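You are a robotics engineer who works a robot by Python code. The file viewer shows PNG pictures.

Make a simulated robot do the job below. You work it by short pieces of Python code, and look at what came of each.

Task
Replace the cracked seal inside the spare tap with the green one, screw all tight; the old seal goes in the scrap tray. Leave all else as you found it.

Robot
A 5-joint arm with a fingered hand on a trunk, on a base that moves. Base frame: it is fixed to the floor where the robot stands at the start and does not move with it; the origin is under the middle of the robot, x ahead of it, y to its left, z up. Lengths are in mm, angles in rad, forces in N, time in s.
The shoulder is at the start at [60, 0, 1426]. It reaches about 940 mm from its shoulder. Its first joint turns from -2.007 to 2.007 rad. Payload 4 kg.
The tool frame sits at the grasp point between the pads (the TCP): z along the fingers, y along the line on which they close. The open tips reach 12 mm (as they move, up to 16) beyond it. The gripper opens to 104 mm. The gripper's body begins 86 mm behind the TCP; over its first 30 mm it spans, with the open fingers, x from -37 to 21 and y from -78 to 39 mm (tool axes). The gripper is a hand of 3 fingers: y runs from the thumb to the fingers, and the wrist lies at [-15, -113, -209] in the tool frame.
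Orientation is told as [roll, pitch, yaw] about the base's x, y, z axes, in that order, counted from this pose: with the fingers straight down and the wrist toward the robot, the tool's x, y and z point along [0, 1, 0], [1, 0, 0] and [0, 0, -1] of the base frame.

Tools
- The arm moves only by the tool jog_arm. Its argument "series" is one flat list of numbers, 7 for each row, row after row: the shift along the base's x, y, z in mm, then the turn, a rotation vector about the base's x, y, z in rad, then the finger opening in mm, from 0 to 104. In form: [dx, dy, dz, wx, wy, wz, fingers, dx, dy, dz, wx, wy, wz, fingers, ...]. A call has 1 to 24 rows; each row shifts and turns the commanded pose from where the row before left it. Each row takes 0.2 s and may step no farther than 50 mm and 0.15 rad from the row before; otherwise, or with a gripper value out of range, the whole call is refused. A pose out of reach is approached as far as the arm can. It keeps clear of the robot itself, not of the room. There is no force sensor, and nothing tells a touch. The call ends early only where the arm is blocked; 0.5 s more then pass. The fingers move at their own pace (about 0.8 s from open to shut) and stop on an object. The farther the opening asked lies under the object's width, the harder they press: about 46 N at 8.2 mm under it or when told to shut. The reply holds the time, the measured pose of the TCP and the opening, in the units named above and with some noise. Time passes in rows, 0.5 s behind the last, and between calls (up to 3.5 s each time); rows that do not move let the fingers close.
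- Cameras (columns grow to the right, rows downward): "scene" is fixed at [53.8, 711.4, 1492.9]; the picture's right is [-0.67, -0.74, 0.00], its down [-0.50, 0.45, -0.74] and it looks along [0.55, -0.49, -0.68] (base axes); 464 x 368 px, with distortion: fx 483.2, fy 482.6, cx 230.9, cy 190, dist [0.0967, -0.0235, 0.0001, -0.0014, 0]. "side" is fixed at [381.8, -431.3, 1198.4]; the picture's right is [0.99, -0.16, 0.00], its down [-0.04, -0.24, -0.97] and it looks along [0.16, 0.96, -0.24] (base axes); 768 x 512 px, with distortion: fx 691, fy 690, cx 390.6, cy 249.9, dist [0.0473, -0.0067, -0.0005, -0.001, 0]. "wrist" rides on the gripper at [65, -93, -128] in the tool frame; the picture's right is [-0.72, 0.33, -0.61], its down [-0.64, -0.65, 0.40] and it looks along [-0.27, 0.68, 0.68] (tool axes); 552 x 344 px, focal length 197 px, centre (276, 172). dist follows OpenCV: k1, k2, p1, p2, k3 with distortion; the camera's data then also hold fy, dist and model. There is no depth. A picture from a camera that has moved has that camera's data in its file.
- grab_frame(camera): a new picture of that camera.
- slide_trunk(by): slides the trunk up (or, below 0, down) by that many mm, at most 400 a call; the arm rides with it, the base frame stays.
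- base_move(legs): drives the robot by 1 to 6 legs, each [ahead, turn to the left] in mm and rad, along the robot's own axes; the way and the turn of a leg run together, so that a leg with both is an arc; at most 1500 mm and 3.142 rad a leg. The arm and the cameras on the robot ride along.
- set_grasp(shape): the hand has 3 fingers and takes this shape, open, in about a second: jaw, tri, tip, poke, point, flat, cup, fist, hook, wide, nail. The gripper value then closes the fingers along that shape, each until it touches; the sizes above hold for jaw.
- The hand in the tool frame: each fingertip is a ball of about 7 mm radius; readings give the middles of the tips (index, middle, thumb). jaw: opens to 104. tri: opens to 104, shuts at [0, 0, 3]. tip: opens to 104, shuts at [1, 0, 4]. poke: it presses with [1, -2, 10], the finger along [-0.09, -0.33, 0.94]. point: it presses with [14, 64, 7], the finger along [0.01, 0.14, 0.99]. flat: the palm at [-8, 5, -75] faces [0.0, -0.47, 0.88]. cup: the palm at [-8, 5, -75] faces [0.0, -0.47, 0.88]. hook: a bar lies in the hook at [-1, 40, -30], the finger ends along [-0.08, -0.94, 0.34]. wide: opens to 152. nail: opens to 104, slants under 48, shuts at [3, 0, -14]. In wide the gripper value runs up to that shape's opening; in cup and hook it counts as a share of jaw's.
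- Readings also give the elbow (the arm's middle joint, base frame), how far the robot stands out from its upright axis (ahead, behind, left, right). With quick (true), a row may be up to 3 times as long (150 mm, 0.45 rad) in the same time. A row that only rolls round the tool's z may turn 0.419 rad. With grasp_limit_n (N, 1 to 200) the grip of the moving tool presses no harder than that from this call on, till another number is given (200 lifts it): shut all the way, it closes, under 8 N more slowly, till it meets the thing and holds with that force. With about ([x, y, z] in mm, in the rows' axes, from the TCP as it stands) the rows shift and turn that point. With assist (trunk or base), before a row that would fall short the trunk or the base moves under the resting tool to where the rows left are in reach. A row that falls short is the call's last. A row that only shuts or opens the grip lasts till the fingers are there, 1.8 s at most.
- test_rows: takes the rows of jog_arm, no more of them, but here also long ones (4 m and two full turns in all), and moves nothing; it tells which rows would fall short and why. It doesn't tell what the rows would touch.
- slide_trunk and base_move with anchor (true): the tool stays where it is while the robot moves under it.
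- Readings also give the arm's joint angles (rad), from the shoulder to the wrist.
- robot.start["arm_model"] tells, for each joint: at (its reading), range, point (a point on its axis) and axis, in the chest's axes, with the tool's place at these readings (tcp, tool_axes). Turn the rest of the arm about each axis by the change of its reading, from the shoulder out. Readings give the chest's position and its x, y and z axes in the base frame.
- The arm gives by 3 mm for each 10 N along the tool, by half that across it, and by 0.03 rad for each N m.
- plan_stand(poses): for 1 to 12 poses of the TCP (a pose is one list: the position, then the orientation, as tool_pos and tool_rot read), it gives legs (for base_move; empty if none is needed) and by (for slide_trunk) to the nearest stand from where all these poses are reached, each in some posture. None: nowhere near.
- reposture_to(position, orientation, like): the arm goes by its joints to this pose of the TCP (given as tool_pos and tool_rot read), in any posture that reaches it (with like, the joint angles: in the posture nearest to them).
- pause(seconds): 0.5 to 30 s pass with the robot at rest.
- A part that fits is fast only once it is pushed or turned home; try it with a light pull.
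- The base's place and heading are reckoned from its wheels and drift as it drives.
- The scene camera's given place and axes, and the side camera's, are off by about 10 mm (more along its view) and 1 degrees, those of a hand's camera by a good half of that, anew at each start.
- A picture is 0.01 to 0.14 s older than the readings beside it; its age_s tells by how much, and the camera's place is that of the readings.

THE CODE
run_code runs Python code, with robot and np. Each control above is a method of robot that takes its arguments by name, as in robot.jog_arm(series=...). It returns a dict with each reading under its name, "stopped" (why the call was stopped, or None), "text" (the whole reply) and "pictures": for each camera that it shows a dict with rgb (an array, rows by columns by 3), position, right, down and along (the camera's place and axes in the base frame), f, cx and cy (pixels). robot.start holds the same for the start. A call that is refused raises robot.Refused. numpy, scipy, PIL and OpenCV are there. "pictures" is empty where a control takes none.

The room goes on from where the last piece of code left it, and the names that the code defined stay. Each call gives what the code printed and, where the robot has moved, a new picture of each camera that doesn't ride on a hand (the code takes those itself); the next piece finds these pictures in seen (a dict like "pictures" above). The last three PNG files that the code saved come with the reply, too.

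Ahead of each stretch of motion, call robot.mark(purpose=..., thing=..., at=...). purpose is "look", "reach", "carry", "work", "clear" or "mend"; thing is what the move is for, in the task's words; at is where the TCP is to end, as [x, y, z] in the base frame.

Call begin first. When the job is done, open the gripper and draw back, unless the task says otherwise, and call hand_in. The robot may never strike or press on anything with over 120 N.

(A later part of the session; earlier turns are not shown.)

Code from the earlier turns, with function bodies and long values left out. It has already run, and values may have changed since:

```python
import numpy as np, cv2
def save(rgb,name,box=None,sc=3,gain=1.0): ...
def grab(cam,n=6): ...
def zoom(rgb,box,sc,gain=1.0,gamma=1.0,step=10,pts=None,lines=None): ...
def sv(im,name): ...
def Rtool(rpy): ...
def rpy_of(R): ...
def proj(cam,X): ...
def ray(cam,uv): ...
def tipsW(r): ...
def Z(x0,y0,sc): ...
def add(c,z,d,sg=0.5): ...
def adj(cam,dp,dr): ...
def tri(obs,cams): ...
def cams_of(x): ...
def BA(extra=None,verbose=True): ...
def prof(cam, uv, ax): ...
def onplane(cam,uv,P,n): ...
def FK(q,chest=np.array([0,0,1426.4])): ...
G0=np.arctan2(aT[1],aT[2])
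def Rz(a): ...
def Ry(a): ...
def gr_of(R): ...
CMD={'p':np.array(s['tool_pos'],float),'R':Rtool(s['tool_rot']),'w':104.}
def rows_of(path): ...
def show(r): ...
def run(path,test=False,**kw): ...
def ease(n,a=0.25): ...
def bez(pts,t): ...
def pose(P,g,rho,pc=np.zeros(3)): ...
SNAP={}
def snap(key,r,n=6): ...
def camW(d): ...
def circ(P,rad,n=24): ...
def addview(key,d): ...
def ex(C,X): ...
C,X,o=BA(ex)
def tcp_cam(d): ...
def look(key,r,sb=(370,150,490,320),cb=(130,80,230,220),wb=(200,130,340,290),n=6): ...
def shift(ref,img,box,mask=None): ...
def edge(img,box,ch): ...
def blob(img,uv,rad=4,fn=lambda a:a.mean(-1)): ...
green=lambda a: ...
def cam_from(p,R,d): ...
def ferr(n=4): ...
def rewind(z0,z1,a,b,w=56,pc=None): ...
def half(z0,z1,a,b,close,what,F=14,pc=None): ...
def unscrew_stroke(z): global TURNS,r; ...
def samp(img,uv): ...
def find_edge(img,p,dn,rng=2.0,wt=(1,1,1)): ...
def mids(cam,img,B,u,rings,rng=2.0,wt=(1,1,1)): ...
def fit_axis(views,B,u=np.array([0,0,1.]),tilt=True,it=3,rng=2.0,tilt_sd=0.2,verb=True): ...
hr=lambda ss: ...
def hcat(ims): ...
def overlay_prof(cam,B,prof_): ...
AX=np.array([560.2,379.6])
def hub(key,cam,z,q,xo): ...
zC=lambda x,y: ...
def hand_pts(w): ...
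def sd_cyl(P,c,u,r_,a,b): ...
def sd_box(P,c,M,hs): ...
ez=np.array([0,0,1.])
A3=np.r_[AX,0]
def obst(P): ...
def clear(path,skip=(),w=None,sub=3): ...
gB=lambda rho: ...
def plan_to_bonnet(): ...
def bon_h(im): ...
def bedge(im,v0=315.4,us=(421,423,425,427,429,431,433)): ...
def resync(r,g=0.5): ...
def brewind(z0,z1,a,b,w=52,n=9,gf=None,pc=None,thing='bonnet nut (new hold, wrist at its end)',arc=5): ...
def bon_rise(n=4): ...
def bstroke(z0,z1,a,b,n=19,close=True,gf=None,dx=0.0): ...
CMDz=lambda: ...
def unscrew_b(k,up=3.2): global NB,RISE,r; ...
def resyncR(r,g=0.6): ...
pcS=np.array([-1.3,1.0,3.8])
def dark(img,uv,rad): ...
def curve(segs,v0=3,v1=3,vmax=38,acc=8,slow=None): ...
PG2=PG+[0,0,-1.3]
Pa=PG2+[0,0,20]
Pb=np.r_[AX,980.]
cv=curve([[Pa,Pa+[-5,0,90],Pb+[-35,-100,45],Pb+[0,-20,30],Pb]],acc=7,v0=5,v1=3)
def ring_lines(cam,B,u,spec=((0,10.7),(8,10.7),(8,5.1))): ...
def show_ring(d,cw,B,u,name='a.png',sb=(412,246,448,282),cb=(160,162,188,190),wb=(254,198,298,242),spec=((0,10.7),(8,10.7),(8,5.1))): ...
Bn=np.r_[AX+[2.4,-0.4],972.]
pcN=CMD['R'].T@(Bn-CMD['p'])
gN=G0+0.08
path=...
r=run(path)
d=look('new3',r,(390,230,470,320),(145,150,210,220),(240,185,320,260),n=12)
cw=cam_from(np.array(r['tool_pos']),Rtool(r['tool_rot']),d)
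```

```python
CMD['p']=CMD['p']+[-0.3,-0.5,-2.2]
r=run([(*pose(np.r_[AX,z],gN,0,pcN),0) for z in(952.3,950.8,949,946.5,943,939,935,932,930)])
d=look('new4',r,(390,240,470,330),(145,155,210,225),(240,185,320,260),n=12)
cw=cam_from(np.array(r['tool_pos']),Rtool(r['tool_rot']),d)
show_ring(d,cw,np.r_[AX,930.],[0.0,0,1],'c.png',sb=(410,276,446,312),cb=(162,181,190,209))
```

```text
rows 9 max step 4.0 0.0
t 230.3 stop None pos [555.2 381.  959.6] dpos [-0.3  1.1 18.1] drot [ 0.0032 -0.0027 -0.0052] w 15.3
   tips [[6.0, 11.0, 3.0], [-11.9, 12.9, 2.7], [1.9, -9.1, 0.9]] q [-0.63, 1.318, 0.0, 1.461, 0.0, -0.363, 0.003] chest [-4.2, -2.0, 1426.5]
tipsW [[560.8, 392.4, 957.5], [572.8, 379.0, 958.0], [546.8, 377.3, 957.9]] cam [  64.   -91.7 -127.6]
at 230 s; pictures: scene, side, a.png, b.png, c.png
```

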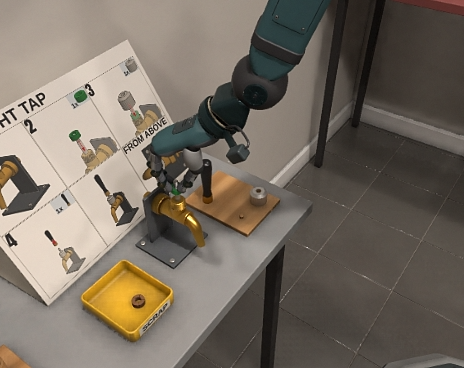

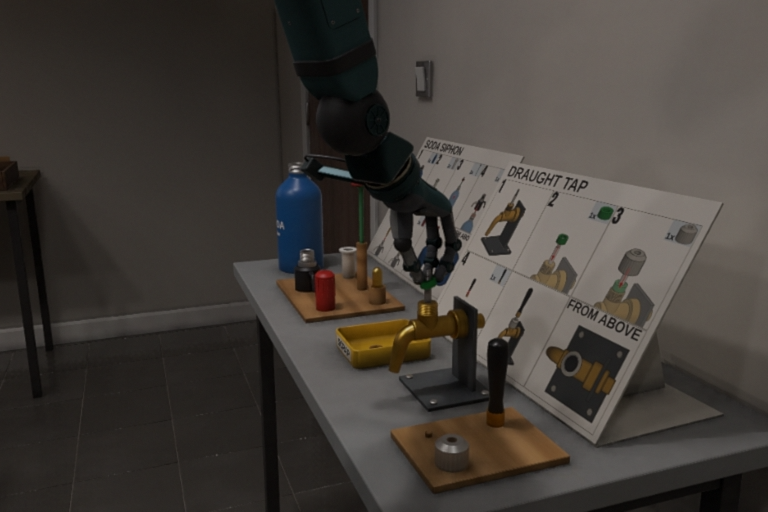

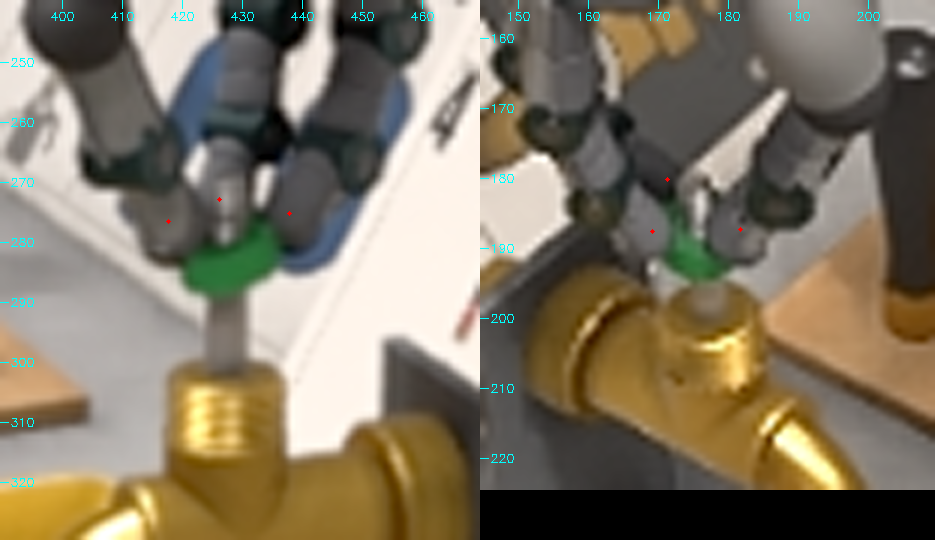

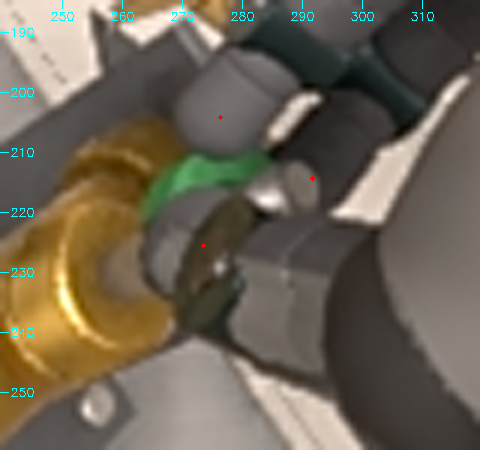

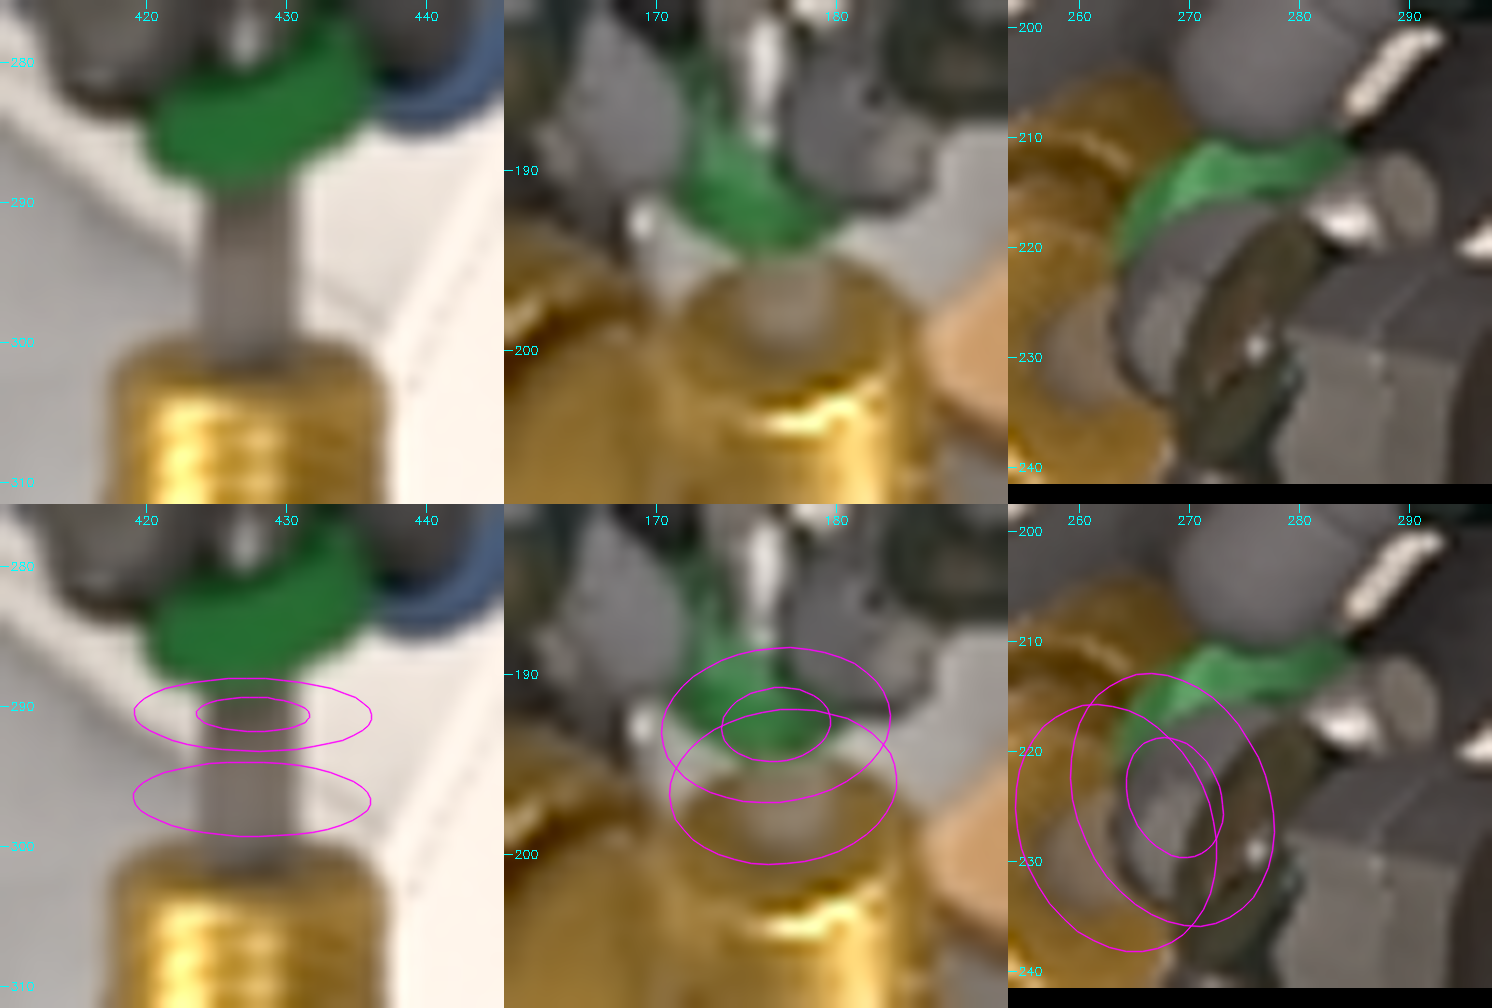

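```python
robot.mark(purpose='mend',thing='green seal (jammed on the stem)',at=[float(v) for v in pose(np.r_[AX,946],gN,0,pcN)[0]])
r=run([(*pose(np.r_[AX,z],gN,0,pcN),0) for z in(936,942)])
d=look('new5',r,(390,240,470,330),(145,155,210,225),(240,185,320,260),n=8)
```

```text
rows 2 max step 6.0 0.0
t 231.0 stop None pos [556.7 380.9 961.3] dpos [1.2 1.  7.8] drot [ 0.001   0.002  -0.0041] w 14.7
   tips [[6.0, 11.0, 3.0], [-11.9, 12.9, 2.7], [2.3, -10.1, 0.7]] q [-0.63, 1.306, 0.0, 1.478, 0.0, -0.365, 0.003] chest [-0.8, 0.4, 1425.7]
tipsW [[562.3, 392.3, 959.2], [574.3, 378.9, 959.6], [547.2, 376.9, 959.8]] cam [  65.7  -92.7 -126.7]
at 231 s; pictures: scene, side, a.png, b.png
```

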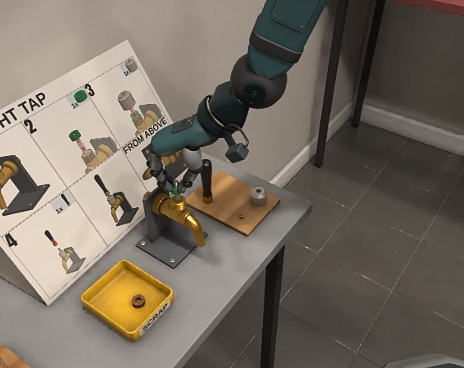

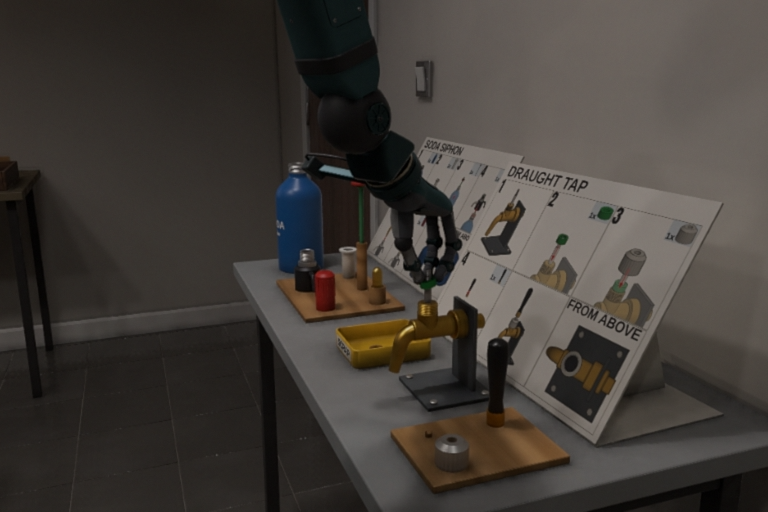

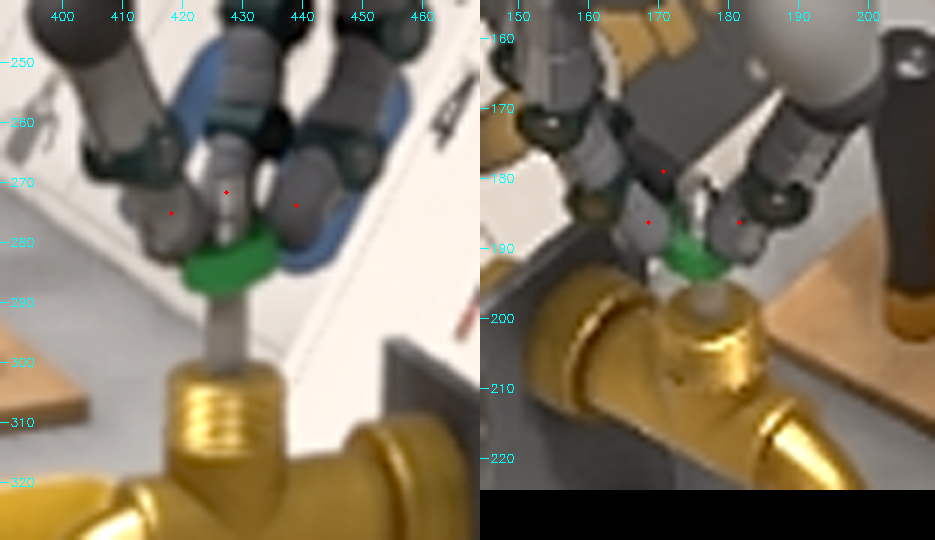

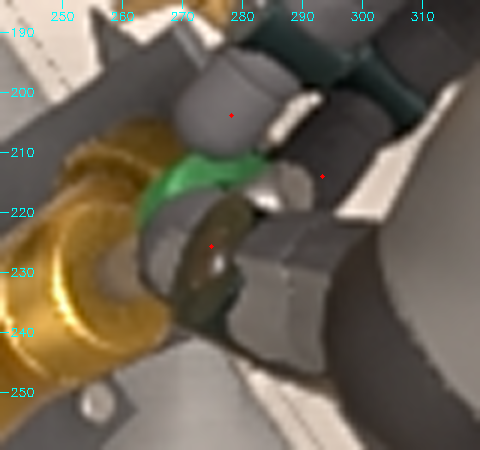

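```python
r=run([(*pose(np.r_[AX,949.5],gN,0,pcN),0),(*pose(np.r_[AX,949.5],gN,0,pcN),36)])
d=look('new6',r,(390,240,470,330),(145,155,210,225),(240,185,320,260),n=10)
```

```text
rows 2 max step 7.5 0.0
t 232.6 stop None pos [556.2 378.8 962.4] dpos [ 0.7 -1.1  1.4] drot [-0.0018  0.0024 -0.0043] w 34.2
   tips [[5.3, 25.4, 4.2], [-11.8, 25.1, 4.1], [-0.5, -24.5, 3.1]] q [-0.627, 1.295, 0.0, 1.492, 0.0, -0.368, 0.002] chest [0.2, 1.2, 1427.0]
tipsW [[573.9, 398.1, 960.2], [583.6, 384.1, 960.2], [536.9, 364.2, 957.4]] cam [  64.4  -92.9 -128.2]
at 233 s; pictures: scene, side, a.png, b.png
```

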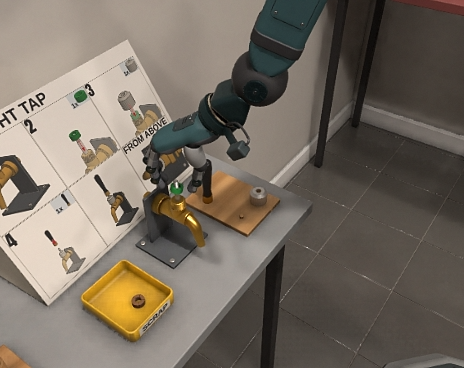

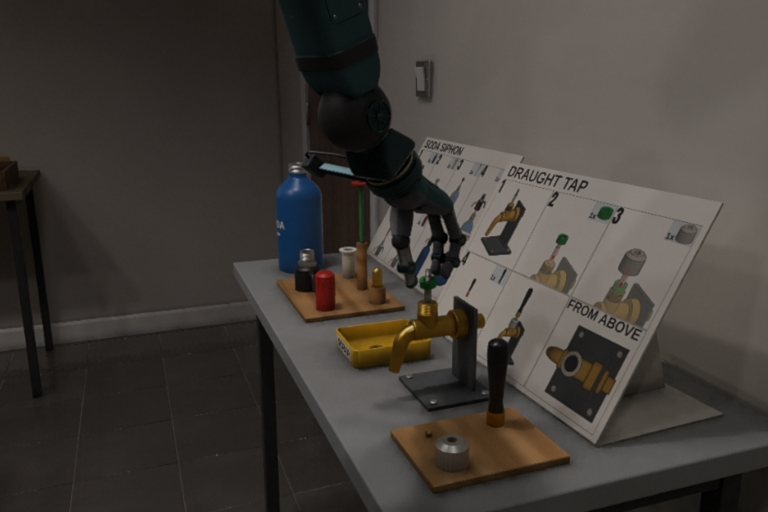

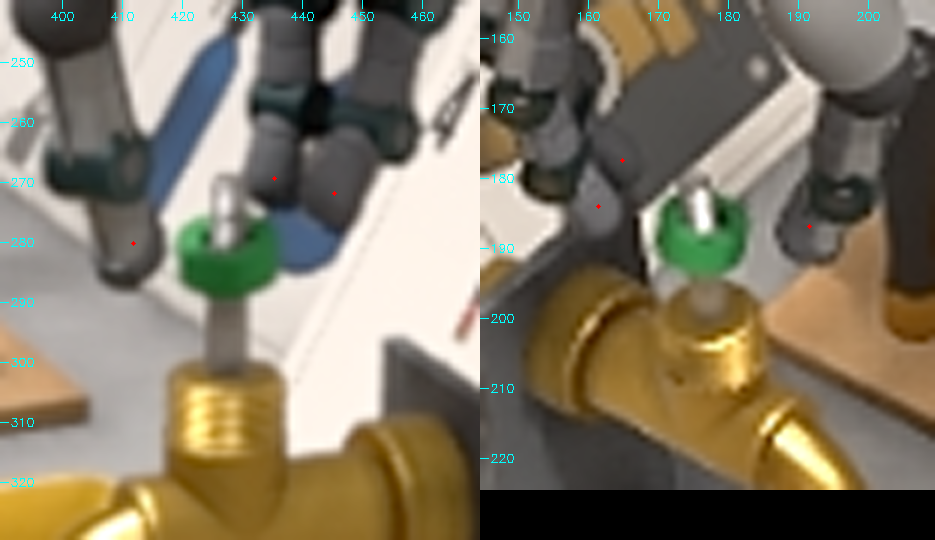

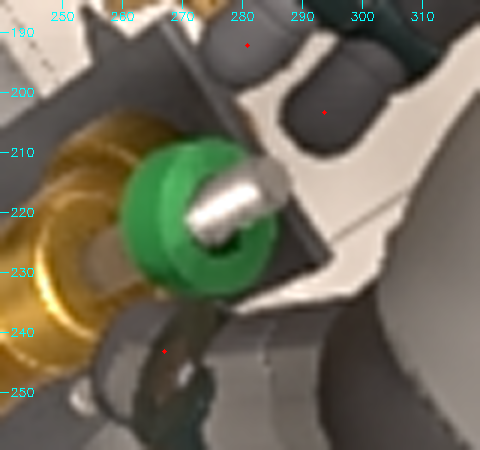

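```python
def render_ring(cam,box,B,u,ss=3,Ro=10.7,Ri=5.0,H=8.0,stem=True):
    # ray-cast: 0 none, 1 top, 2 outer side, 3 inner side ; stem hides
    x0,y0,x1,y1=box;uu,vv=np.meshgrid(x0-.5+(np.arange((x1-x0)*ss)+.5)/ss,y0-.5+(np.arange((y1-y0)*ss)+.5)/ss)
    K=np.array([[cam['f'],0,cam['cx']],[0,cam.get('fy',cam['f']),cam['cy']],[0,0,1]])
    n=cv2.undistortPoints(np.stack([uu,vv],-1).reshape(-1,1,2),K,np.array(cam.get('dist',np.zeros(5)),float))[:,0]
    D=n[:,:1]*cam['right']+n[:,1:]*cam['down']+cam['along'];O=cam['position']
    u=u/np.linalg.norm(u)
    def cyl(B,u,r_,a,b,far=False):
        q=O-B;qs=q@u;Ds=D@u;qp=q-qs*u;Dp=D-Ds[:,None]*u;A=(Dp**2).sum(1);Bq=Dp@qp;disc=Bq**2-A*(qp@qp-r_*r_)
        t=(-Bq+(1 if far else -1)*np.sqrt(np.maximum(disc,0)))/A;s_=qs+t*Ds;return np.where((disc>0)&(s_>a)&(s_<b),t,np.inf)
    def disk(B,u,s_,r0,r1):
        t=(s_-(O-B)@u)/(D@u);rr=np.linalg.norm(O+t[:,None]*D-B-s_*u,axis=1);return np.where((rr>=r0)&(rr<r1),t,np.inf)
    T=[np.full(len(D),1e8),disk(B,u,H,Ri,Ro),cyl(B,u,Ro,0,H),cyl(B,u,Ri,0,H,True)]
    if stem: T.append(np.minimum.reduce([cyl(A3,ez,4.4,900,951),cyl(A3,ez,3.3,951,965.5),disk(A3,ez,965.5,0,3.3),disk(A3,ez,951,0,4.4)]))
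    L=np.argmin(T,0).reshape(uu.shape)
    return [(L==k).reshape(y1-y0,ss,x1-x0,ss).mean((1,3)) for k in(1,2,3)]
def gmask(img,box):
    a=img[box[1]:box[3],box[0]:box[2]];g=(a[...,1]-0.5*(a[...,0]+a[...,2]))/(a.mean(-1)+8);return np.clip(g/0.55,0,1)
from scipy.optimize import minimize
def fit_ring(d,B,views):
    def cost(x):
        c=0
        for nm,box in views:
            m=sum(render_ring(C[nm],box,x[:3],np.r_[x[3:5]/20,1]));m=cv2.GaussianBlur(m,(0,0),0.7);c+=((m-gmask(d[nm]['rgb'],box))**2).sum()
        return c
    q=minimize(cost,np.r_[B,0,0],method='Nelder-Mead',options=dict(initial_simplex=np.r_[B,0,0]+np.r_[np.zeros((1,5)),np.eye(5)*1.5],xatol=.02,fatol=.01,maxfev=900))
    print(np.round(q.x[:3],2),'tilt deg',np.round(np.degrees(np.arctan(q.x[3:]/20)),1),round(q.fun,1));return q.x[:3],np.r_[q.x[3:5]/20,1]
Bs,us_=fit_ring(d,np.r_[AX,945.],[('side',(415,272,441,293)),('scene',(167,178,186,198))])
cw=cam_from(np.array(r['tool_pos']),Rtool(r['tool_rot']),d)
show_ring(d,cw,Bs,us_,'c.png',sb=(410,264,446,300),cb=(162,174,190,202),wb=(250,198,294,242))
```

```text
[560.49 380.15 945.4 ] tilt deg [ -8.9 -10.9] 5.9
at 233 s; pictures: c.png
```

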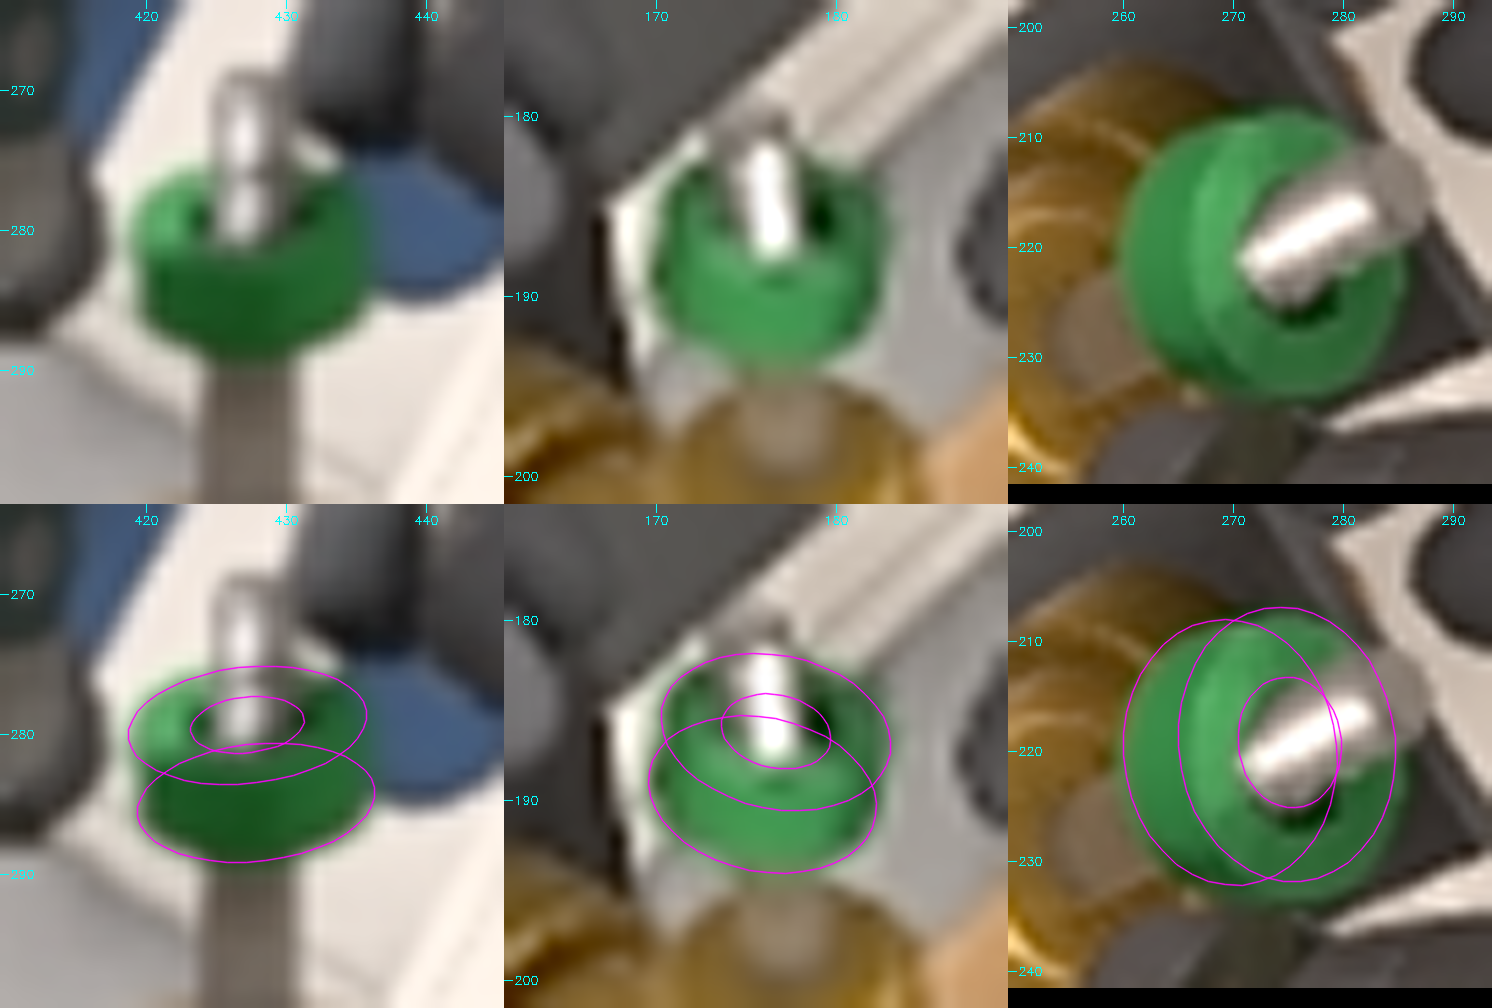

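```python
resync(r,0.8);resyncR(r,0.5)
pcS2=np.array([-1.3,1.0,3.5]);Pm=Bs+5.0*us_/np.linalg.norm(us_)
Pc0=CMD['p']+CMD['R']@pcS2;gT=G0+0.20
robot.mark(purpose='mend',thing='green seal (set it square on the stem)',at=[float(v) for v in pose(np.r_[AX,946],G0,0,pcS2)[0]])
r=run([(*pose(Pc0+(Pm-Pc0)*t,gN+(gT-gN)*t,0,pcS2),34-4*t) for t in(0.25,0.65,1)])
d=look('new7',r,(390,240,470,330),(145,155,210,225),(240,185,320,260),n=8)
```

```text
rows 3 max step 3.5 0.048
t 233.6 stop None pos [558.3 380.6 953. ] dpos [ 0.7  1.3 -0.5] drot [-0.0014  0.0002  0.0014] w 31.2
   tips [[5.6, 22.2, 3.5], [-10.6, 22.7, 4.0], [0.1, -22.4, 2.7]] q [-0.627, 1.34, 0.0, 1.518, 0.0, -0.564, -0.002] chest [0.3, 1.3, 1427.0]
tipsW [[573.2, 398.3, 954.0], [583.2, 385.6, 953.6], [540.9, 368.1, 945.9]] cam [  64.8  -92.5 -129.5]
at 234 s; pictures: scene, side, a.png, b.png
```

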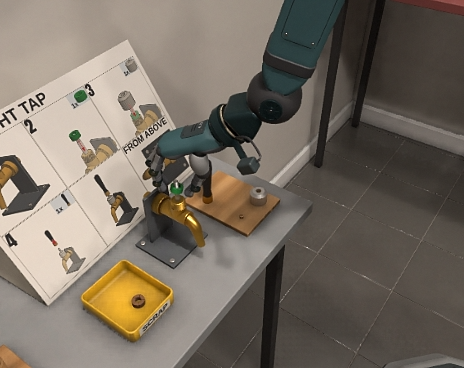

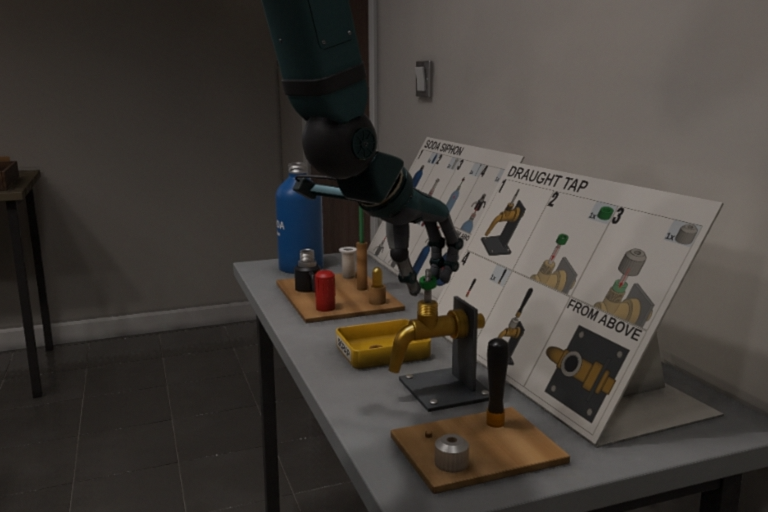

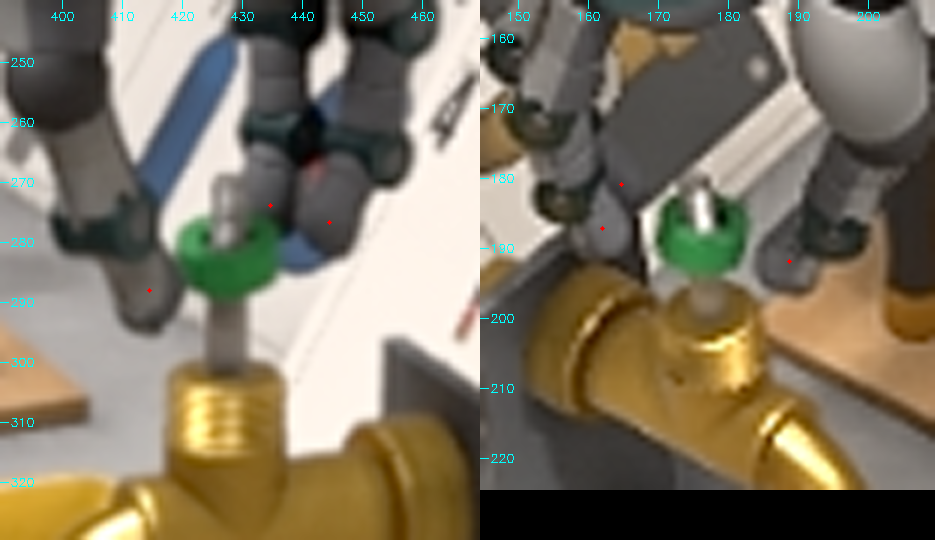

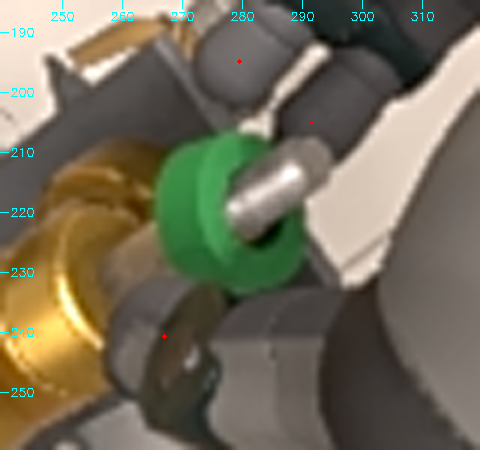

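```python
resync(r,0.5)
Pl=np.r_[AX,Pm[2]+0.3]
path=[(*pose(Pm,gT,0,pcS2),30),(*pose(Pm,gT,0,pcS2),0)]+[(*pose(Pm+(Pl-Pm)*t,gT+(G0-0.01-gT)*t,0,pcS2),0) for t in(0.2,0.5,0.8,1)]+[(*pose(Pl+[0,0,-z],G0-0.01,0,pcS2),0) for z in(1.2,2.7,4.3)]
r=run(path,grasp_limit_n=10)
d=look('new8',r,(390,240,470,330),(145,155,210,225),(240,185,320,260),n=8)
```

```text
rows 9 max step 1.6 0.063
t 236.4 stop None pos [557.3 381.2 951.4] dpos [-1.4  1.1  1.6] drot [ 0.0013 -0.0052  0.0025] w 13.7
   tips [[6.7, 11.8, 4.0], [-12.7, 12.2, 2.9], [0.0, -16.1, 2.5]] q [-0.628, 1.33, 0.0, 1.4, 0.0, -0.229, -0.002] chest [0.3, 1.3, 1427.0]
tipsW [[562.9, 393.5, 947.3], [574.6, 378.1, 948.5], [544.3, 371.7, 949.0]] cam [  63.8  -91.  -127.8]
at 236 s; pictures: scene, side, a.png, b.png
```

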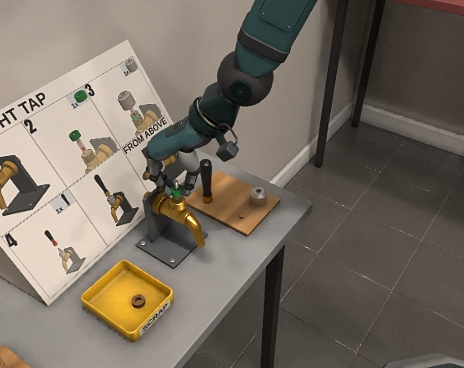

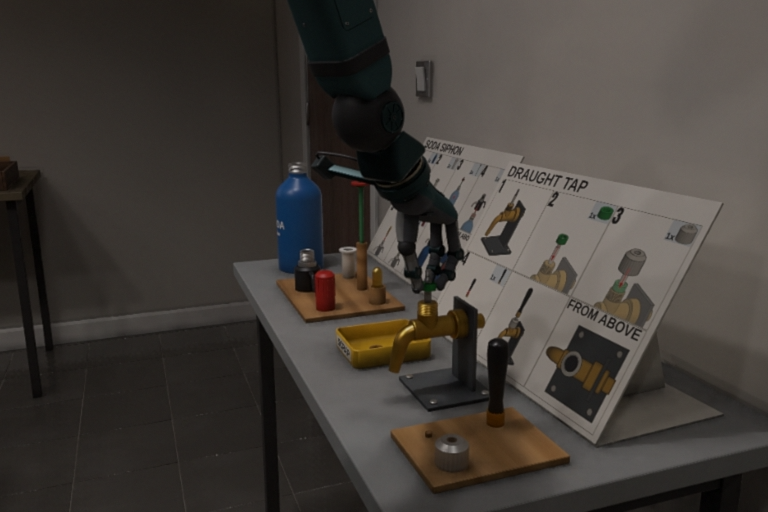

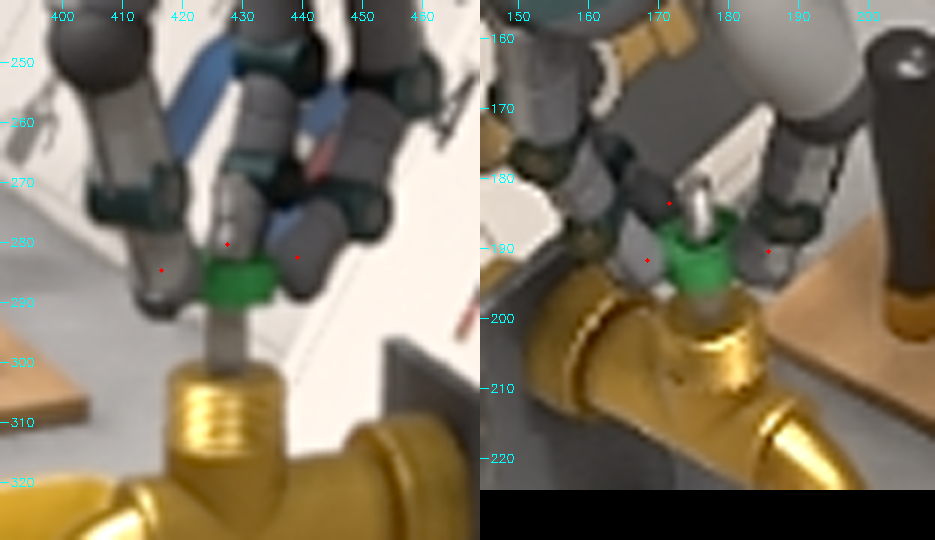

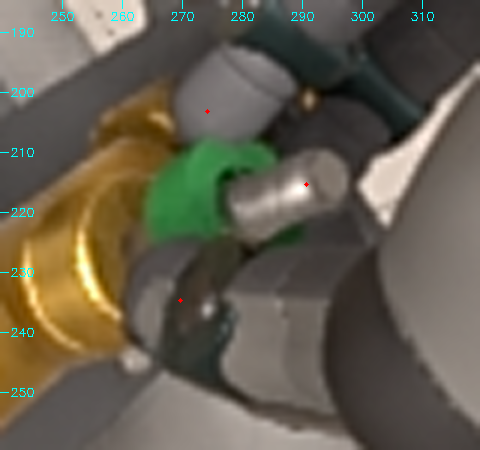

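```python
robot.mark(purpose='carry',thing='green seal (down the stem to its seat)',at=[float(v) for v in pose(np.r_[AX,929],G0,0,pcS2)[0]])
AXs=AX+[-0.7,0.6];z=Pl[2]-4.3
r=run([(*pose(np.r_[AXs,z-a],G0-0.01,0,pcS2),0) for a in(1.5,3.5,5.5,7)]);z-=7
if r['tool_pos'][2]-CMD['p'][2]<4:
    r=run([(*pose(np.r_[AXs,z-a],G0-0.01,0,pcS2),0) for a in(2,4.5,7,8.5)]);z-=8.5
print(z)
d=look('new9',r,(390,250,470,340),(145,160,210,230),(240,185,320,260),n=8)
cw=cam_from(np.array(r['tool_pos']),Rtool(r['tool_rot']),d)
show_ring(d,cw,np.r_[AX,924.],[0,0,1],'c.png',sb=(410,280,446,316),cb=(163,183,191,211),wb=(250,198,294,242))
```

```text
rows 4 max step 2.0 0.001
t 237.5 stop None pos [558.7 381.6 943.8] dpos [0.7 0.9 1. ] drot [ 0.0013 -0.0052  0.0011] w 13.7
   tips [[6.7, 11.8, 4.0], [-12.7, 12.2, 2.9], [0.0, -16.1, 2.5]] q [-0.628, 1.349, 0.0, 1.382, 0.0, -0.23, -0.002] chest [0.3, 1.3, 1427.0]
rows 4 max step 2.5 0.0
t 238.6 stop None pos [559.  382.3 936.7] dpos [1.  1.6 2.4] drot [ 0.0025 -0.0068  0.0011] w 14.4
   tips [[6.7, 11.8, 4.0], [-10.6, 12.9, 4.8], [0.0, -16.1, 2.5]] q [-0.628, 1.372, 0.0, 1.365, 0.0, -0.237, -0.002] chest [0.3, 1.2, 1427.1]
930.7484596293394
tipsW [[564.6, 394.7, 932.7], [575.7, 381.3, 931.9], [546.0, 372.8, 934.2]] cam [  63.7  -93.4 -127.6]
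at 239 s; pictures: scene, side, a.png, b.png, c.png
```

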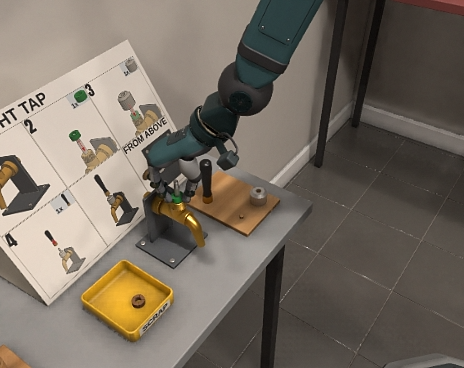

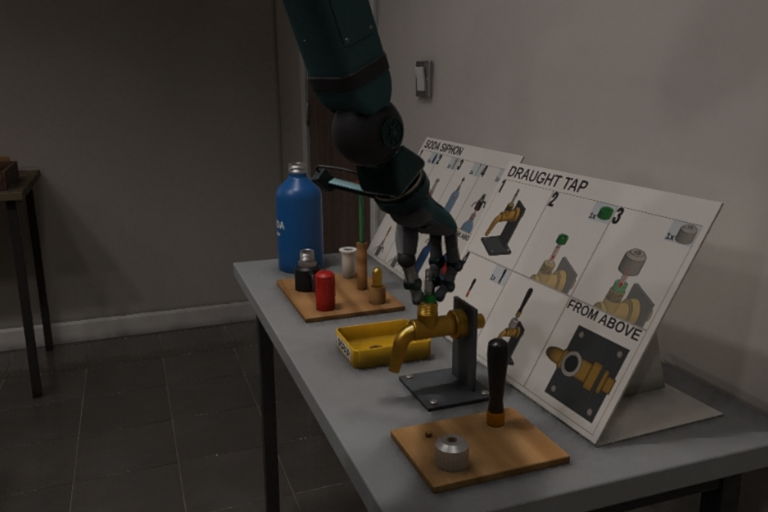

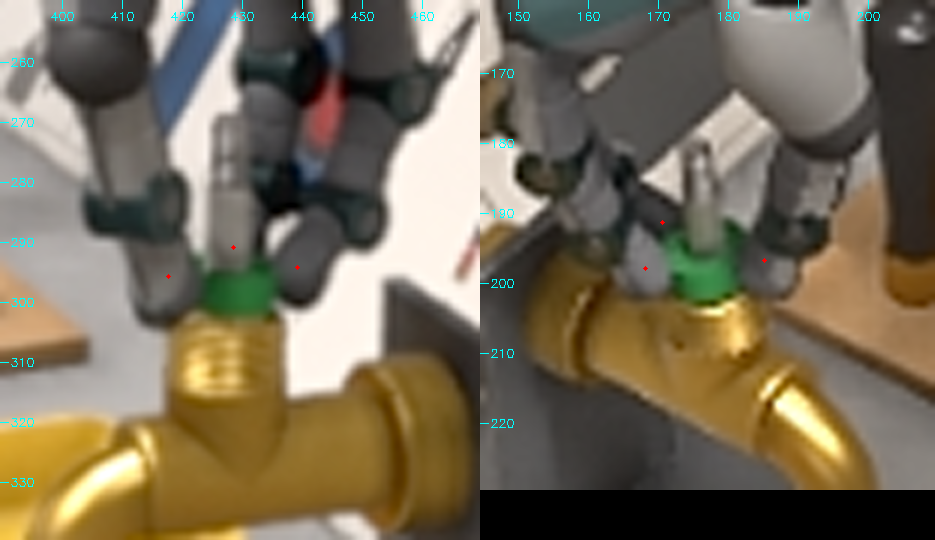

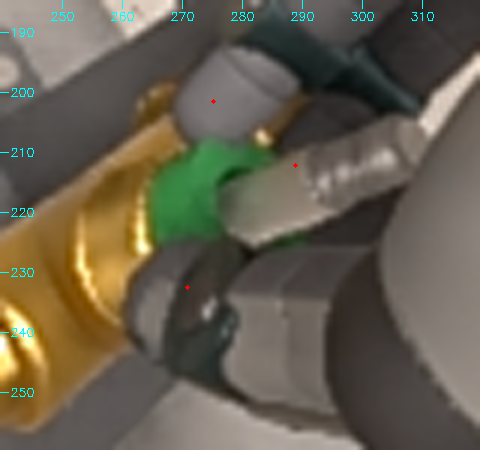

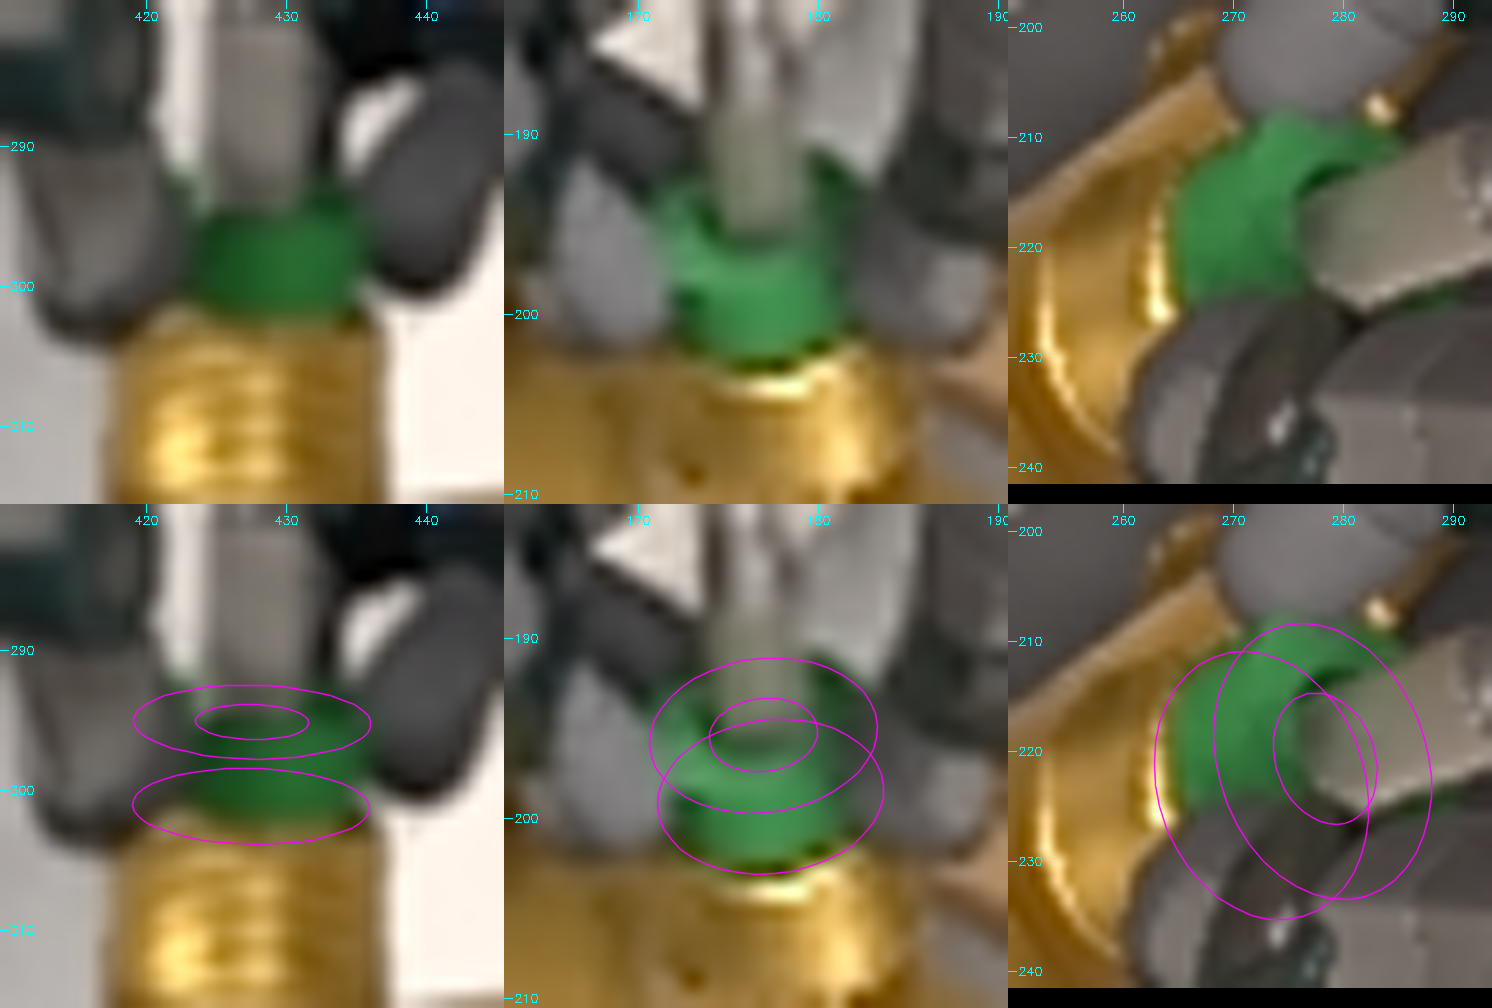

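```python
robot.mark(purpose='work',thing='green seal (press home)',at=[float(v) for v in pose(np.r_[AXs,z-5.5],G0,0,pcS2)[0]])
r=run([(*pose(np.r_[AXs,z-a],G0-0.01,0,pcS2),0) for a in(1.5,3.2,4.6,5.5)]);z-=5.5
d=look('new10',r,(390,250,470,340),(145,160,210,230),(240,185,320,260),n=10)
cw=cam_from(np.array(r['tool_pos']),Rtool(r['tool_rot']),d)
show_ring(d,cw,np.r_[AX,924.],[0,0,1],'c.png',sb=(410,280,446,316),cb=(163,183,191,211),wb=(250,198,294,242))
```

```text
rows 4 max step 1.7 0.0
t 239.6 stop None pos [558.6 381.8 931.9] dpos [0.6 1.1 3.1] drot [ 0.0016 -0.0038  0.0031] w 14.4
   tips [[5.9, 10.9, 3.0], [-10.6, 12.9, 4.8], [0.0, -16.1, 2.5]] q [-0.628, 1.382, 0.0, 1.349, 0.0, -0.232, -0.003] chest [-0.2, 0.9, 1427.1]
tipsW [[563.9, 393.0, 928.8], [575.2, 380.8, 927.0], [545.6, 372.3, 929.5]] cam [  63.4  -93.2 -129.5]
at 240 s; pictures: scene, side, a.png, b.png, c.png
```

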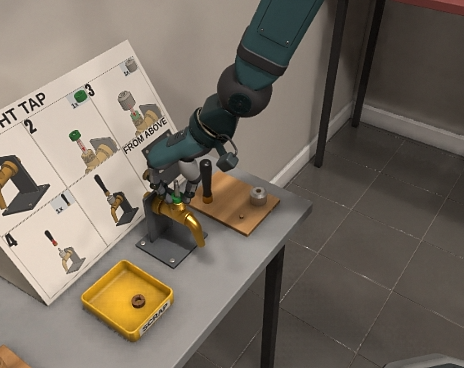

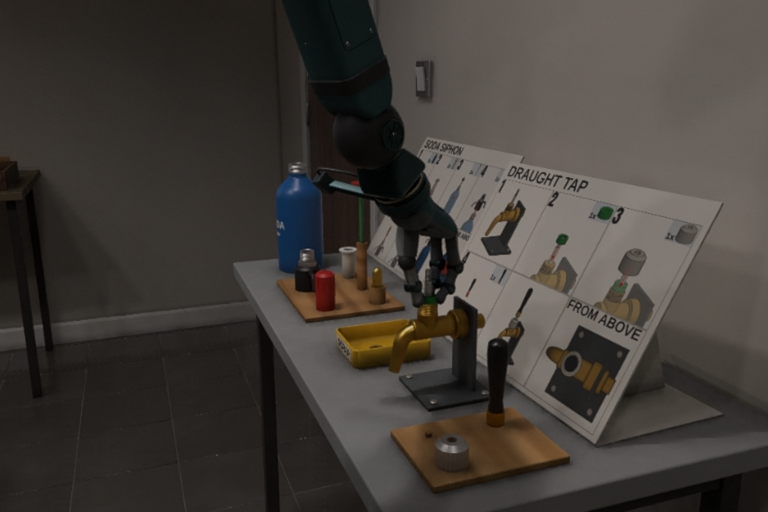

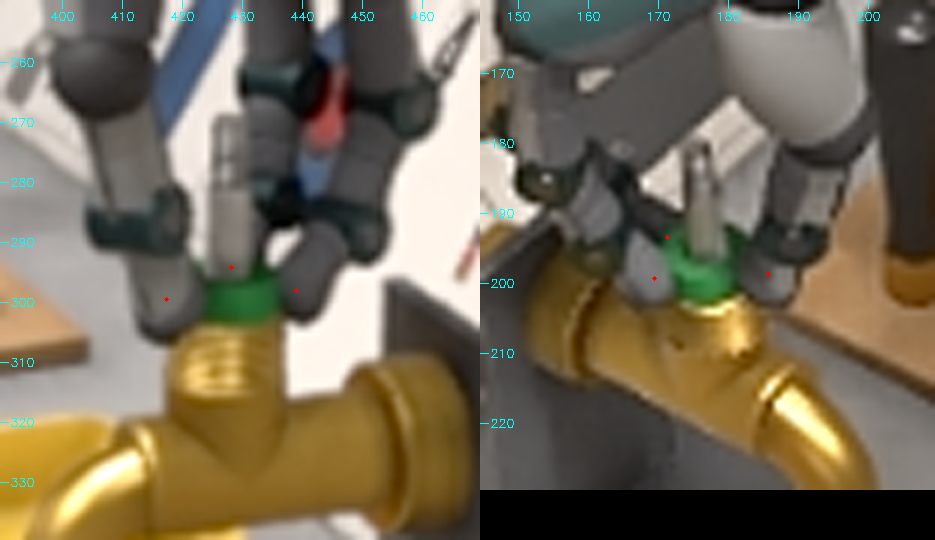

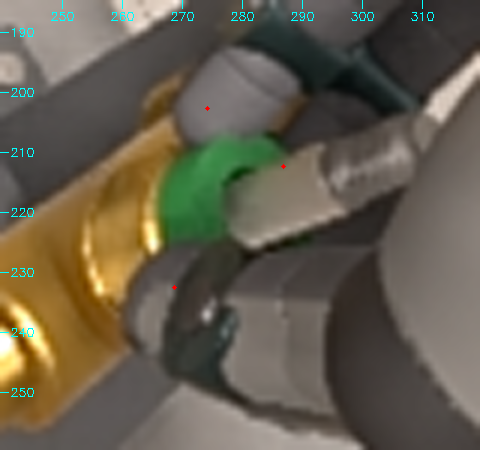

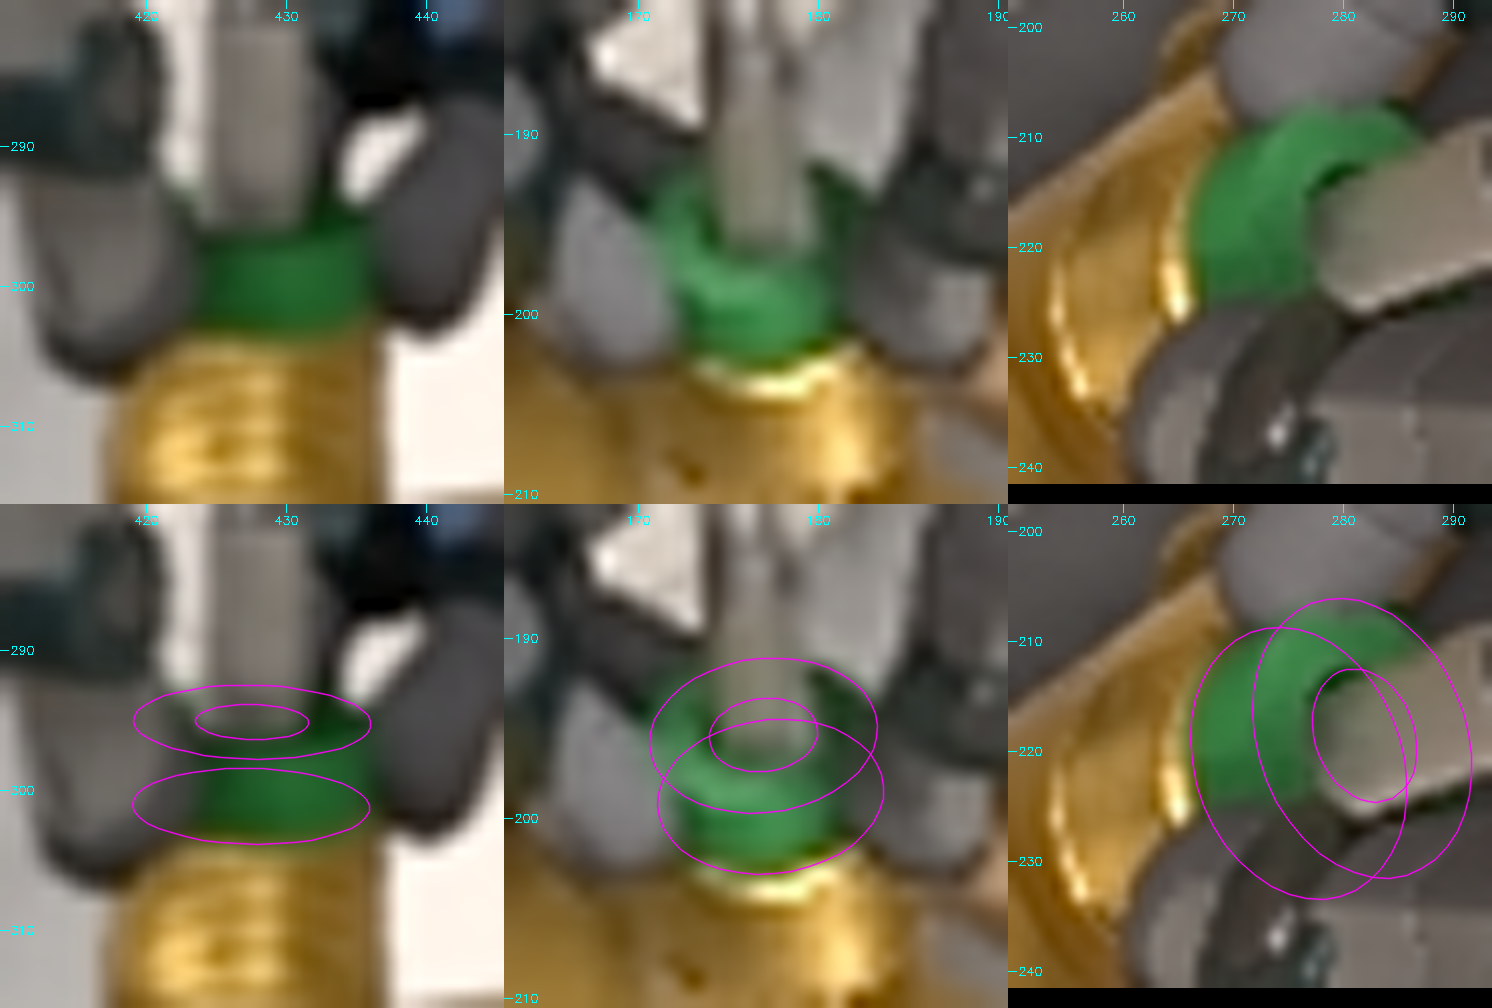

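```python
def seal_edge(im):
    out=[]
    for u in(427,429,431,433):
        t=np.arange(296,308,0.1);S=samp(im[280:330,410:445],np.c_[0*t+u-410,t-280]);g=(S[:,1]-S[:,0])/(S[:,1]+S[:,0])
        k=np.where(g>0.08)[0];out.append(t[k[-1]] if len(k) else np.nan)
    return np.round(out,2)
print('pressed',seal_edge(d['side']['rgb']),'before',seal_edge(SNAP['new9']['side']['rgb']))
robot.mark(purpose='work',thing='green seal (light pull)',at=[float(v) for v in pose(np.r_[AXs,z+4.2],G0,0,pcS2)[0]])
r=run([(*pose(np.r_[AXs,z+a],G0-0.01,0,pcS2),0) for a in(2.2,4.2)]);z+=4.2
d=look('new11',r,(390,250,470,340),(145,160,210,230),(240,185,320,260),n=10)
print('pulled',seal_edge(d['side']['rgb']),'hand shift px',shift(SNAP['new10']['side']['rgb'],d['side']['rgb'],(440,262,462,296)))
```

```text
pressed [303.4 303.7 303.8 303.5] before [302.2 302.4 302.4 302.2]
rows 2 max step 2.2 0.0
t 240.2 stop None pos [558.4 381.5 934. ] dpos [0.4 0.8 1. ] drot [ 0.0004 -0.0022  0.0021] w 14.3
   tips [[5.4, 12.2, 4.3], [-10.6, 12.9, 4.8], [0.0, -16.1, 2.5]] q [-0.628, 1.377, 0.0, 1.356, 0.0, -0.23, -0.003] chest [0.3, 1.4, 1426.9]
tipsW [[565.0, 393.0, 929.6], [575.0, 380.5, 929.1], [545.4, 372.0, 931.6]] cam [  64.  -92. -128.]
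pulled [303.3 303.5 303.4 303.2] hand shift px (array([-0.07, -0.54,  1.  ]), 2.0)
at 240 s; pictures: scene, side, a.png, b.png
```

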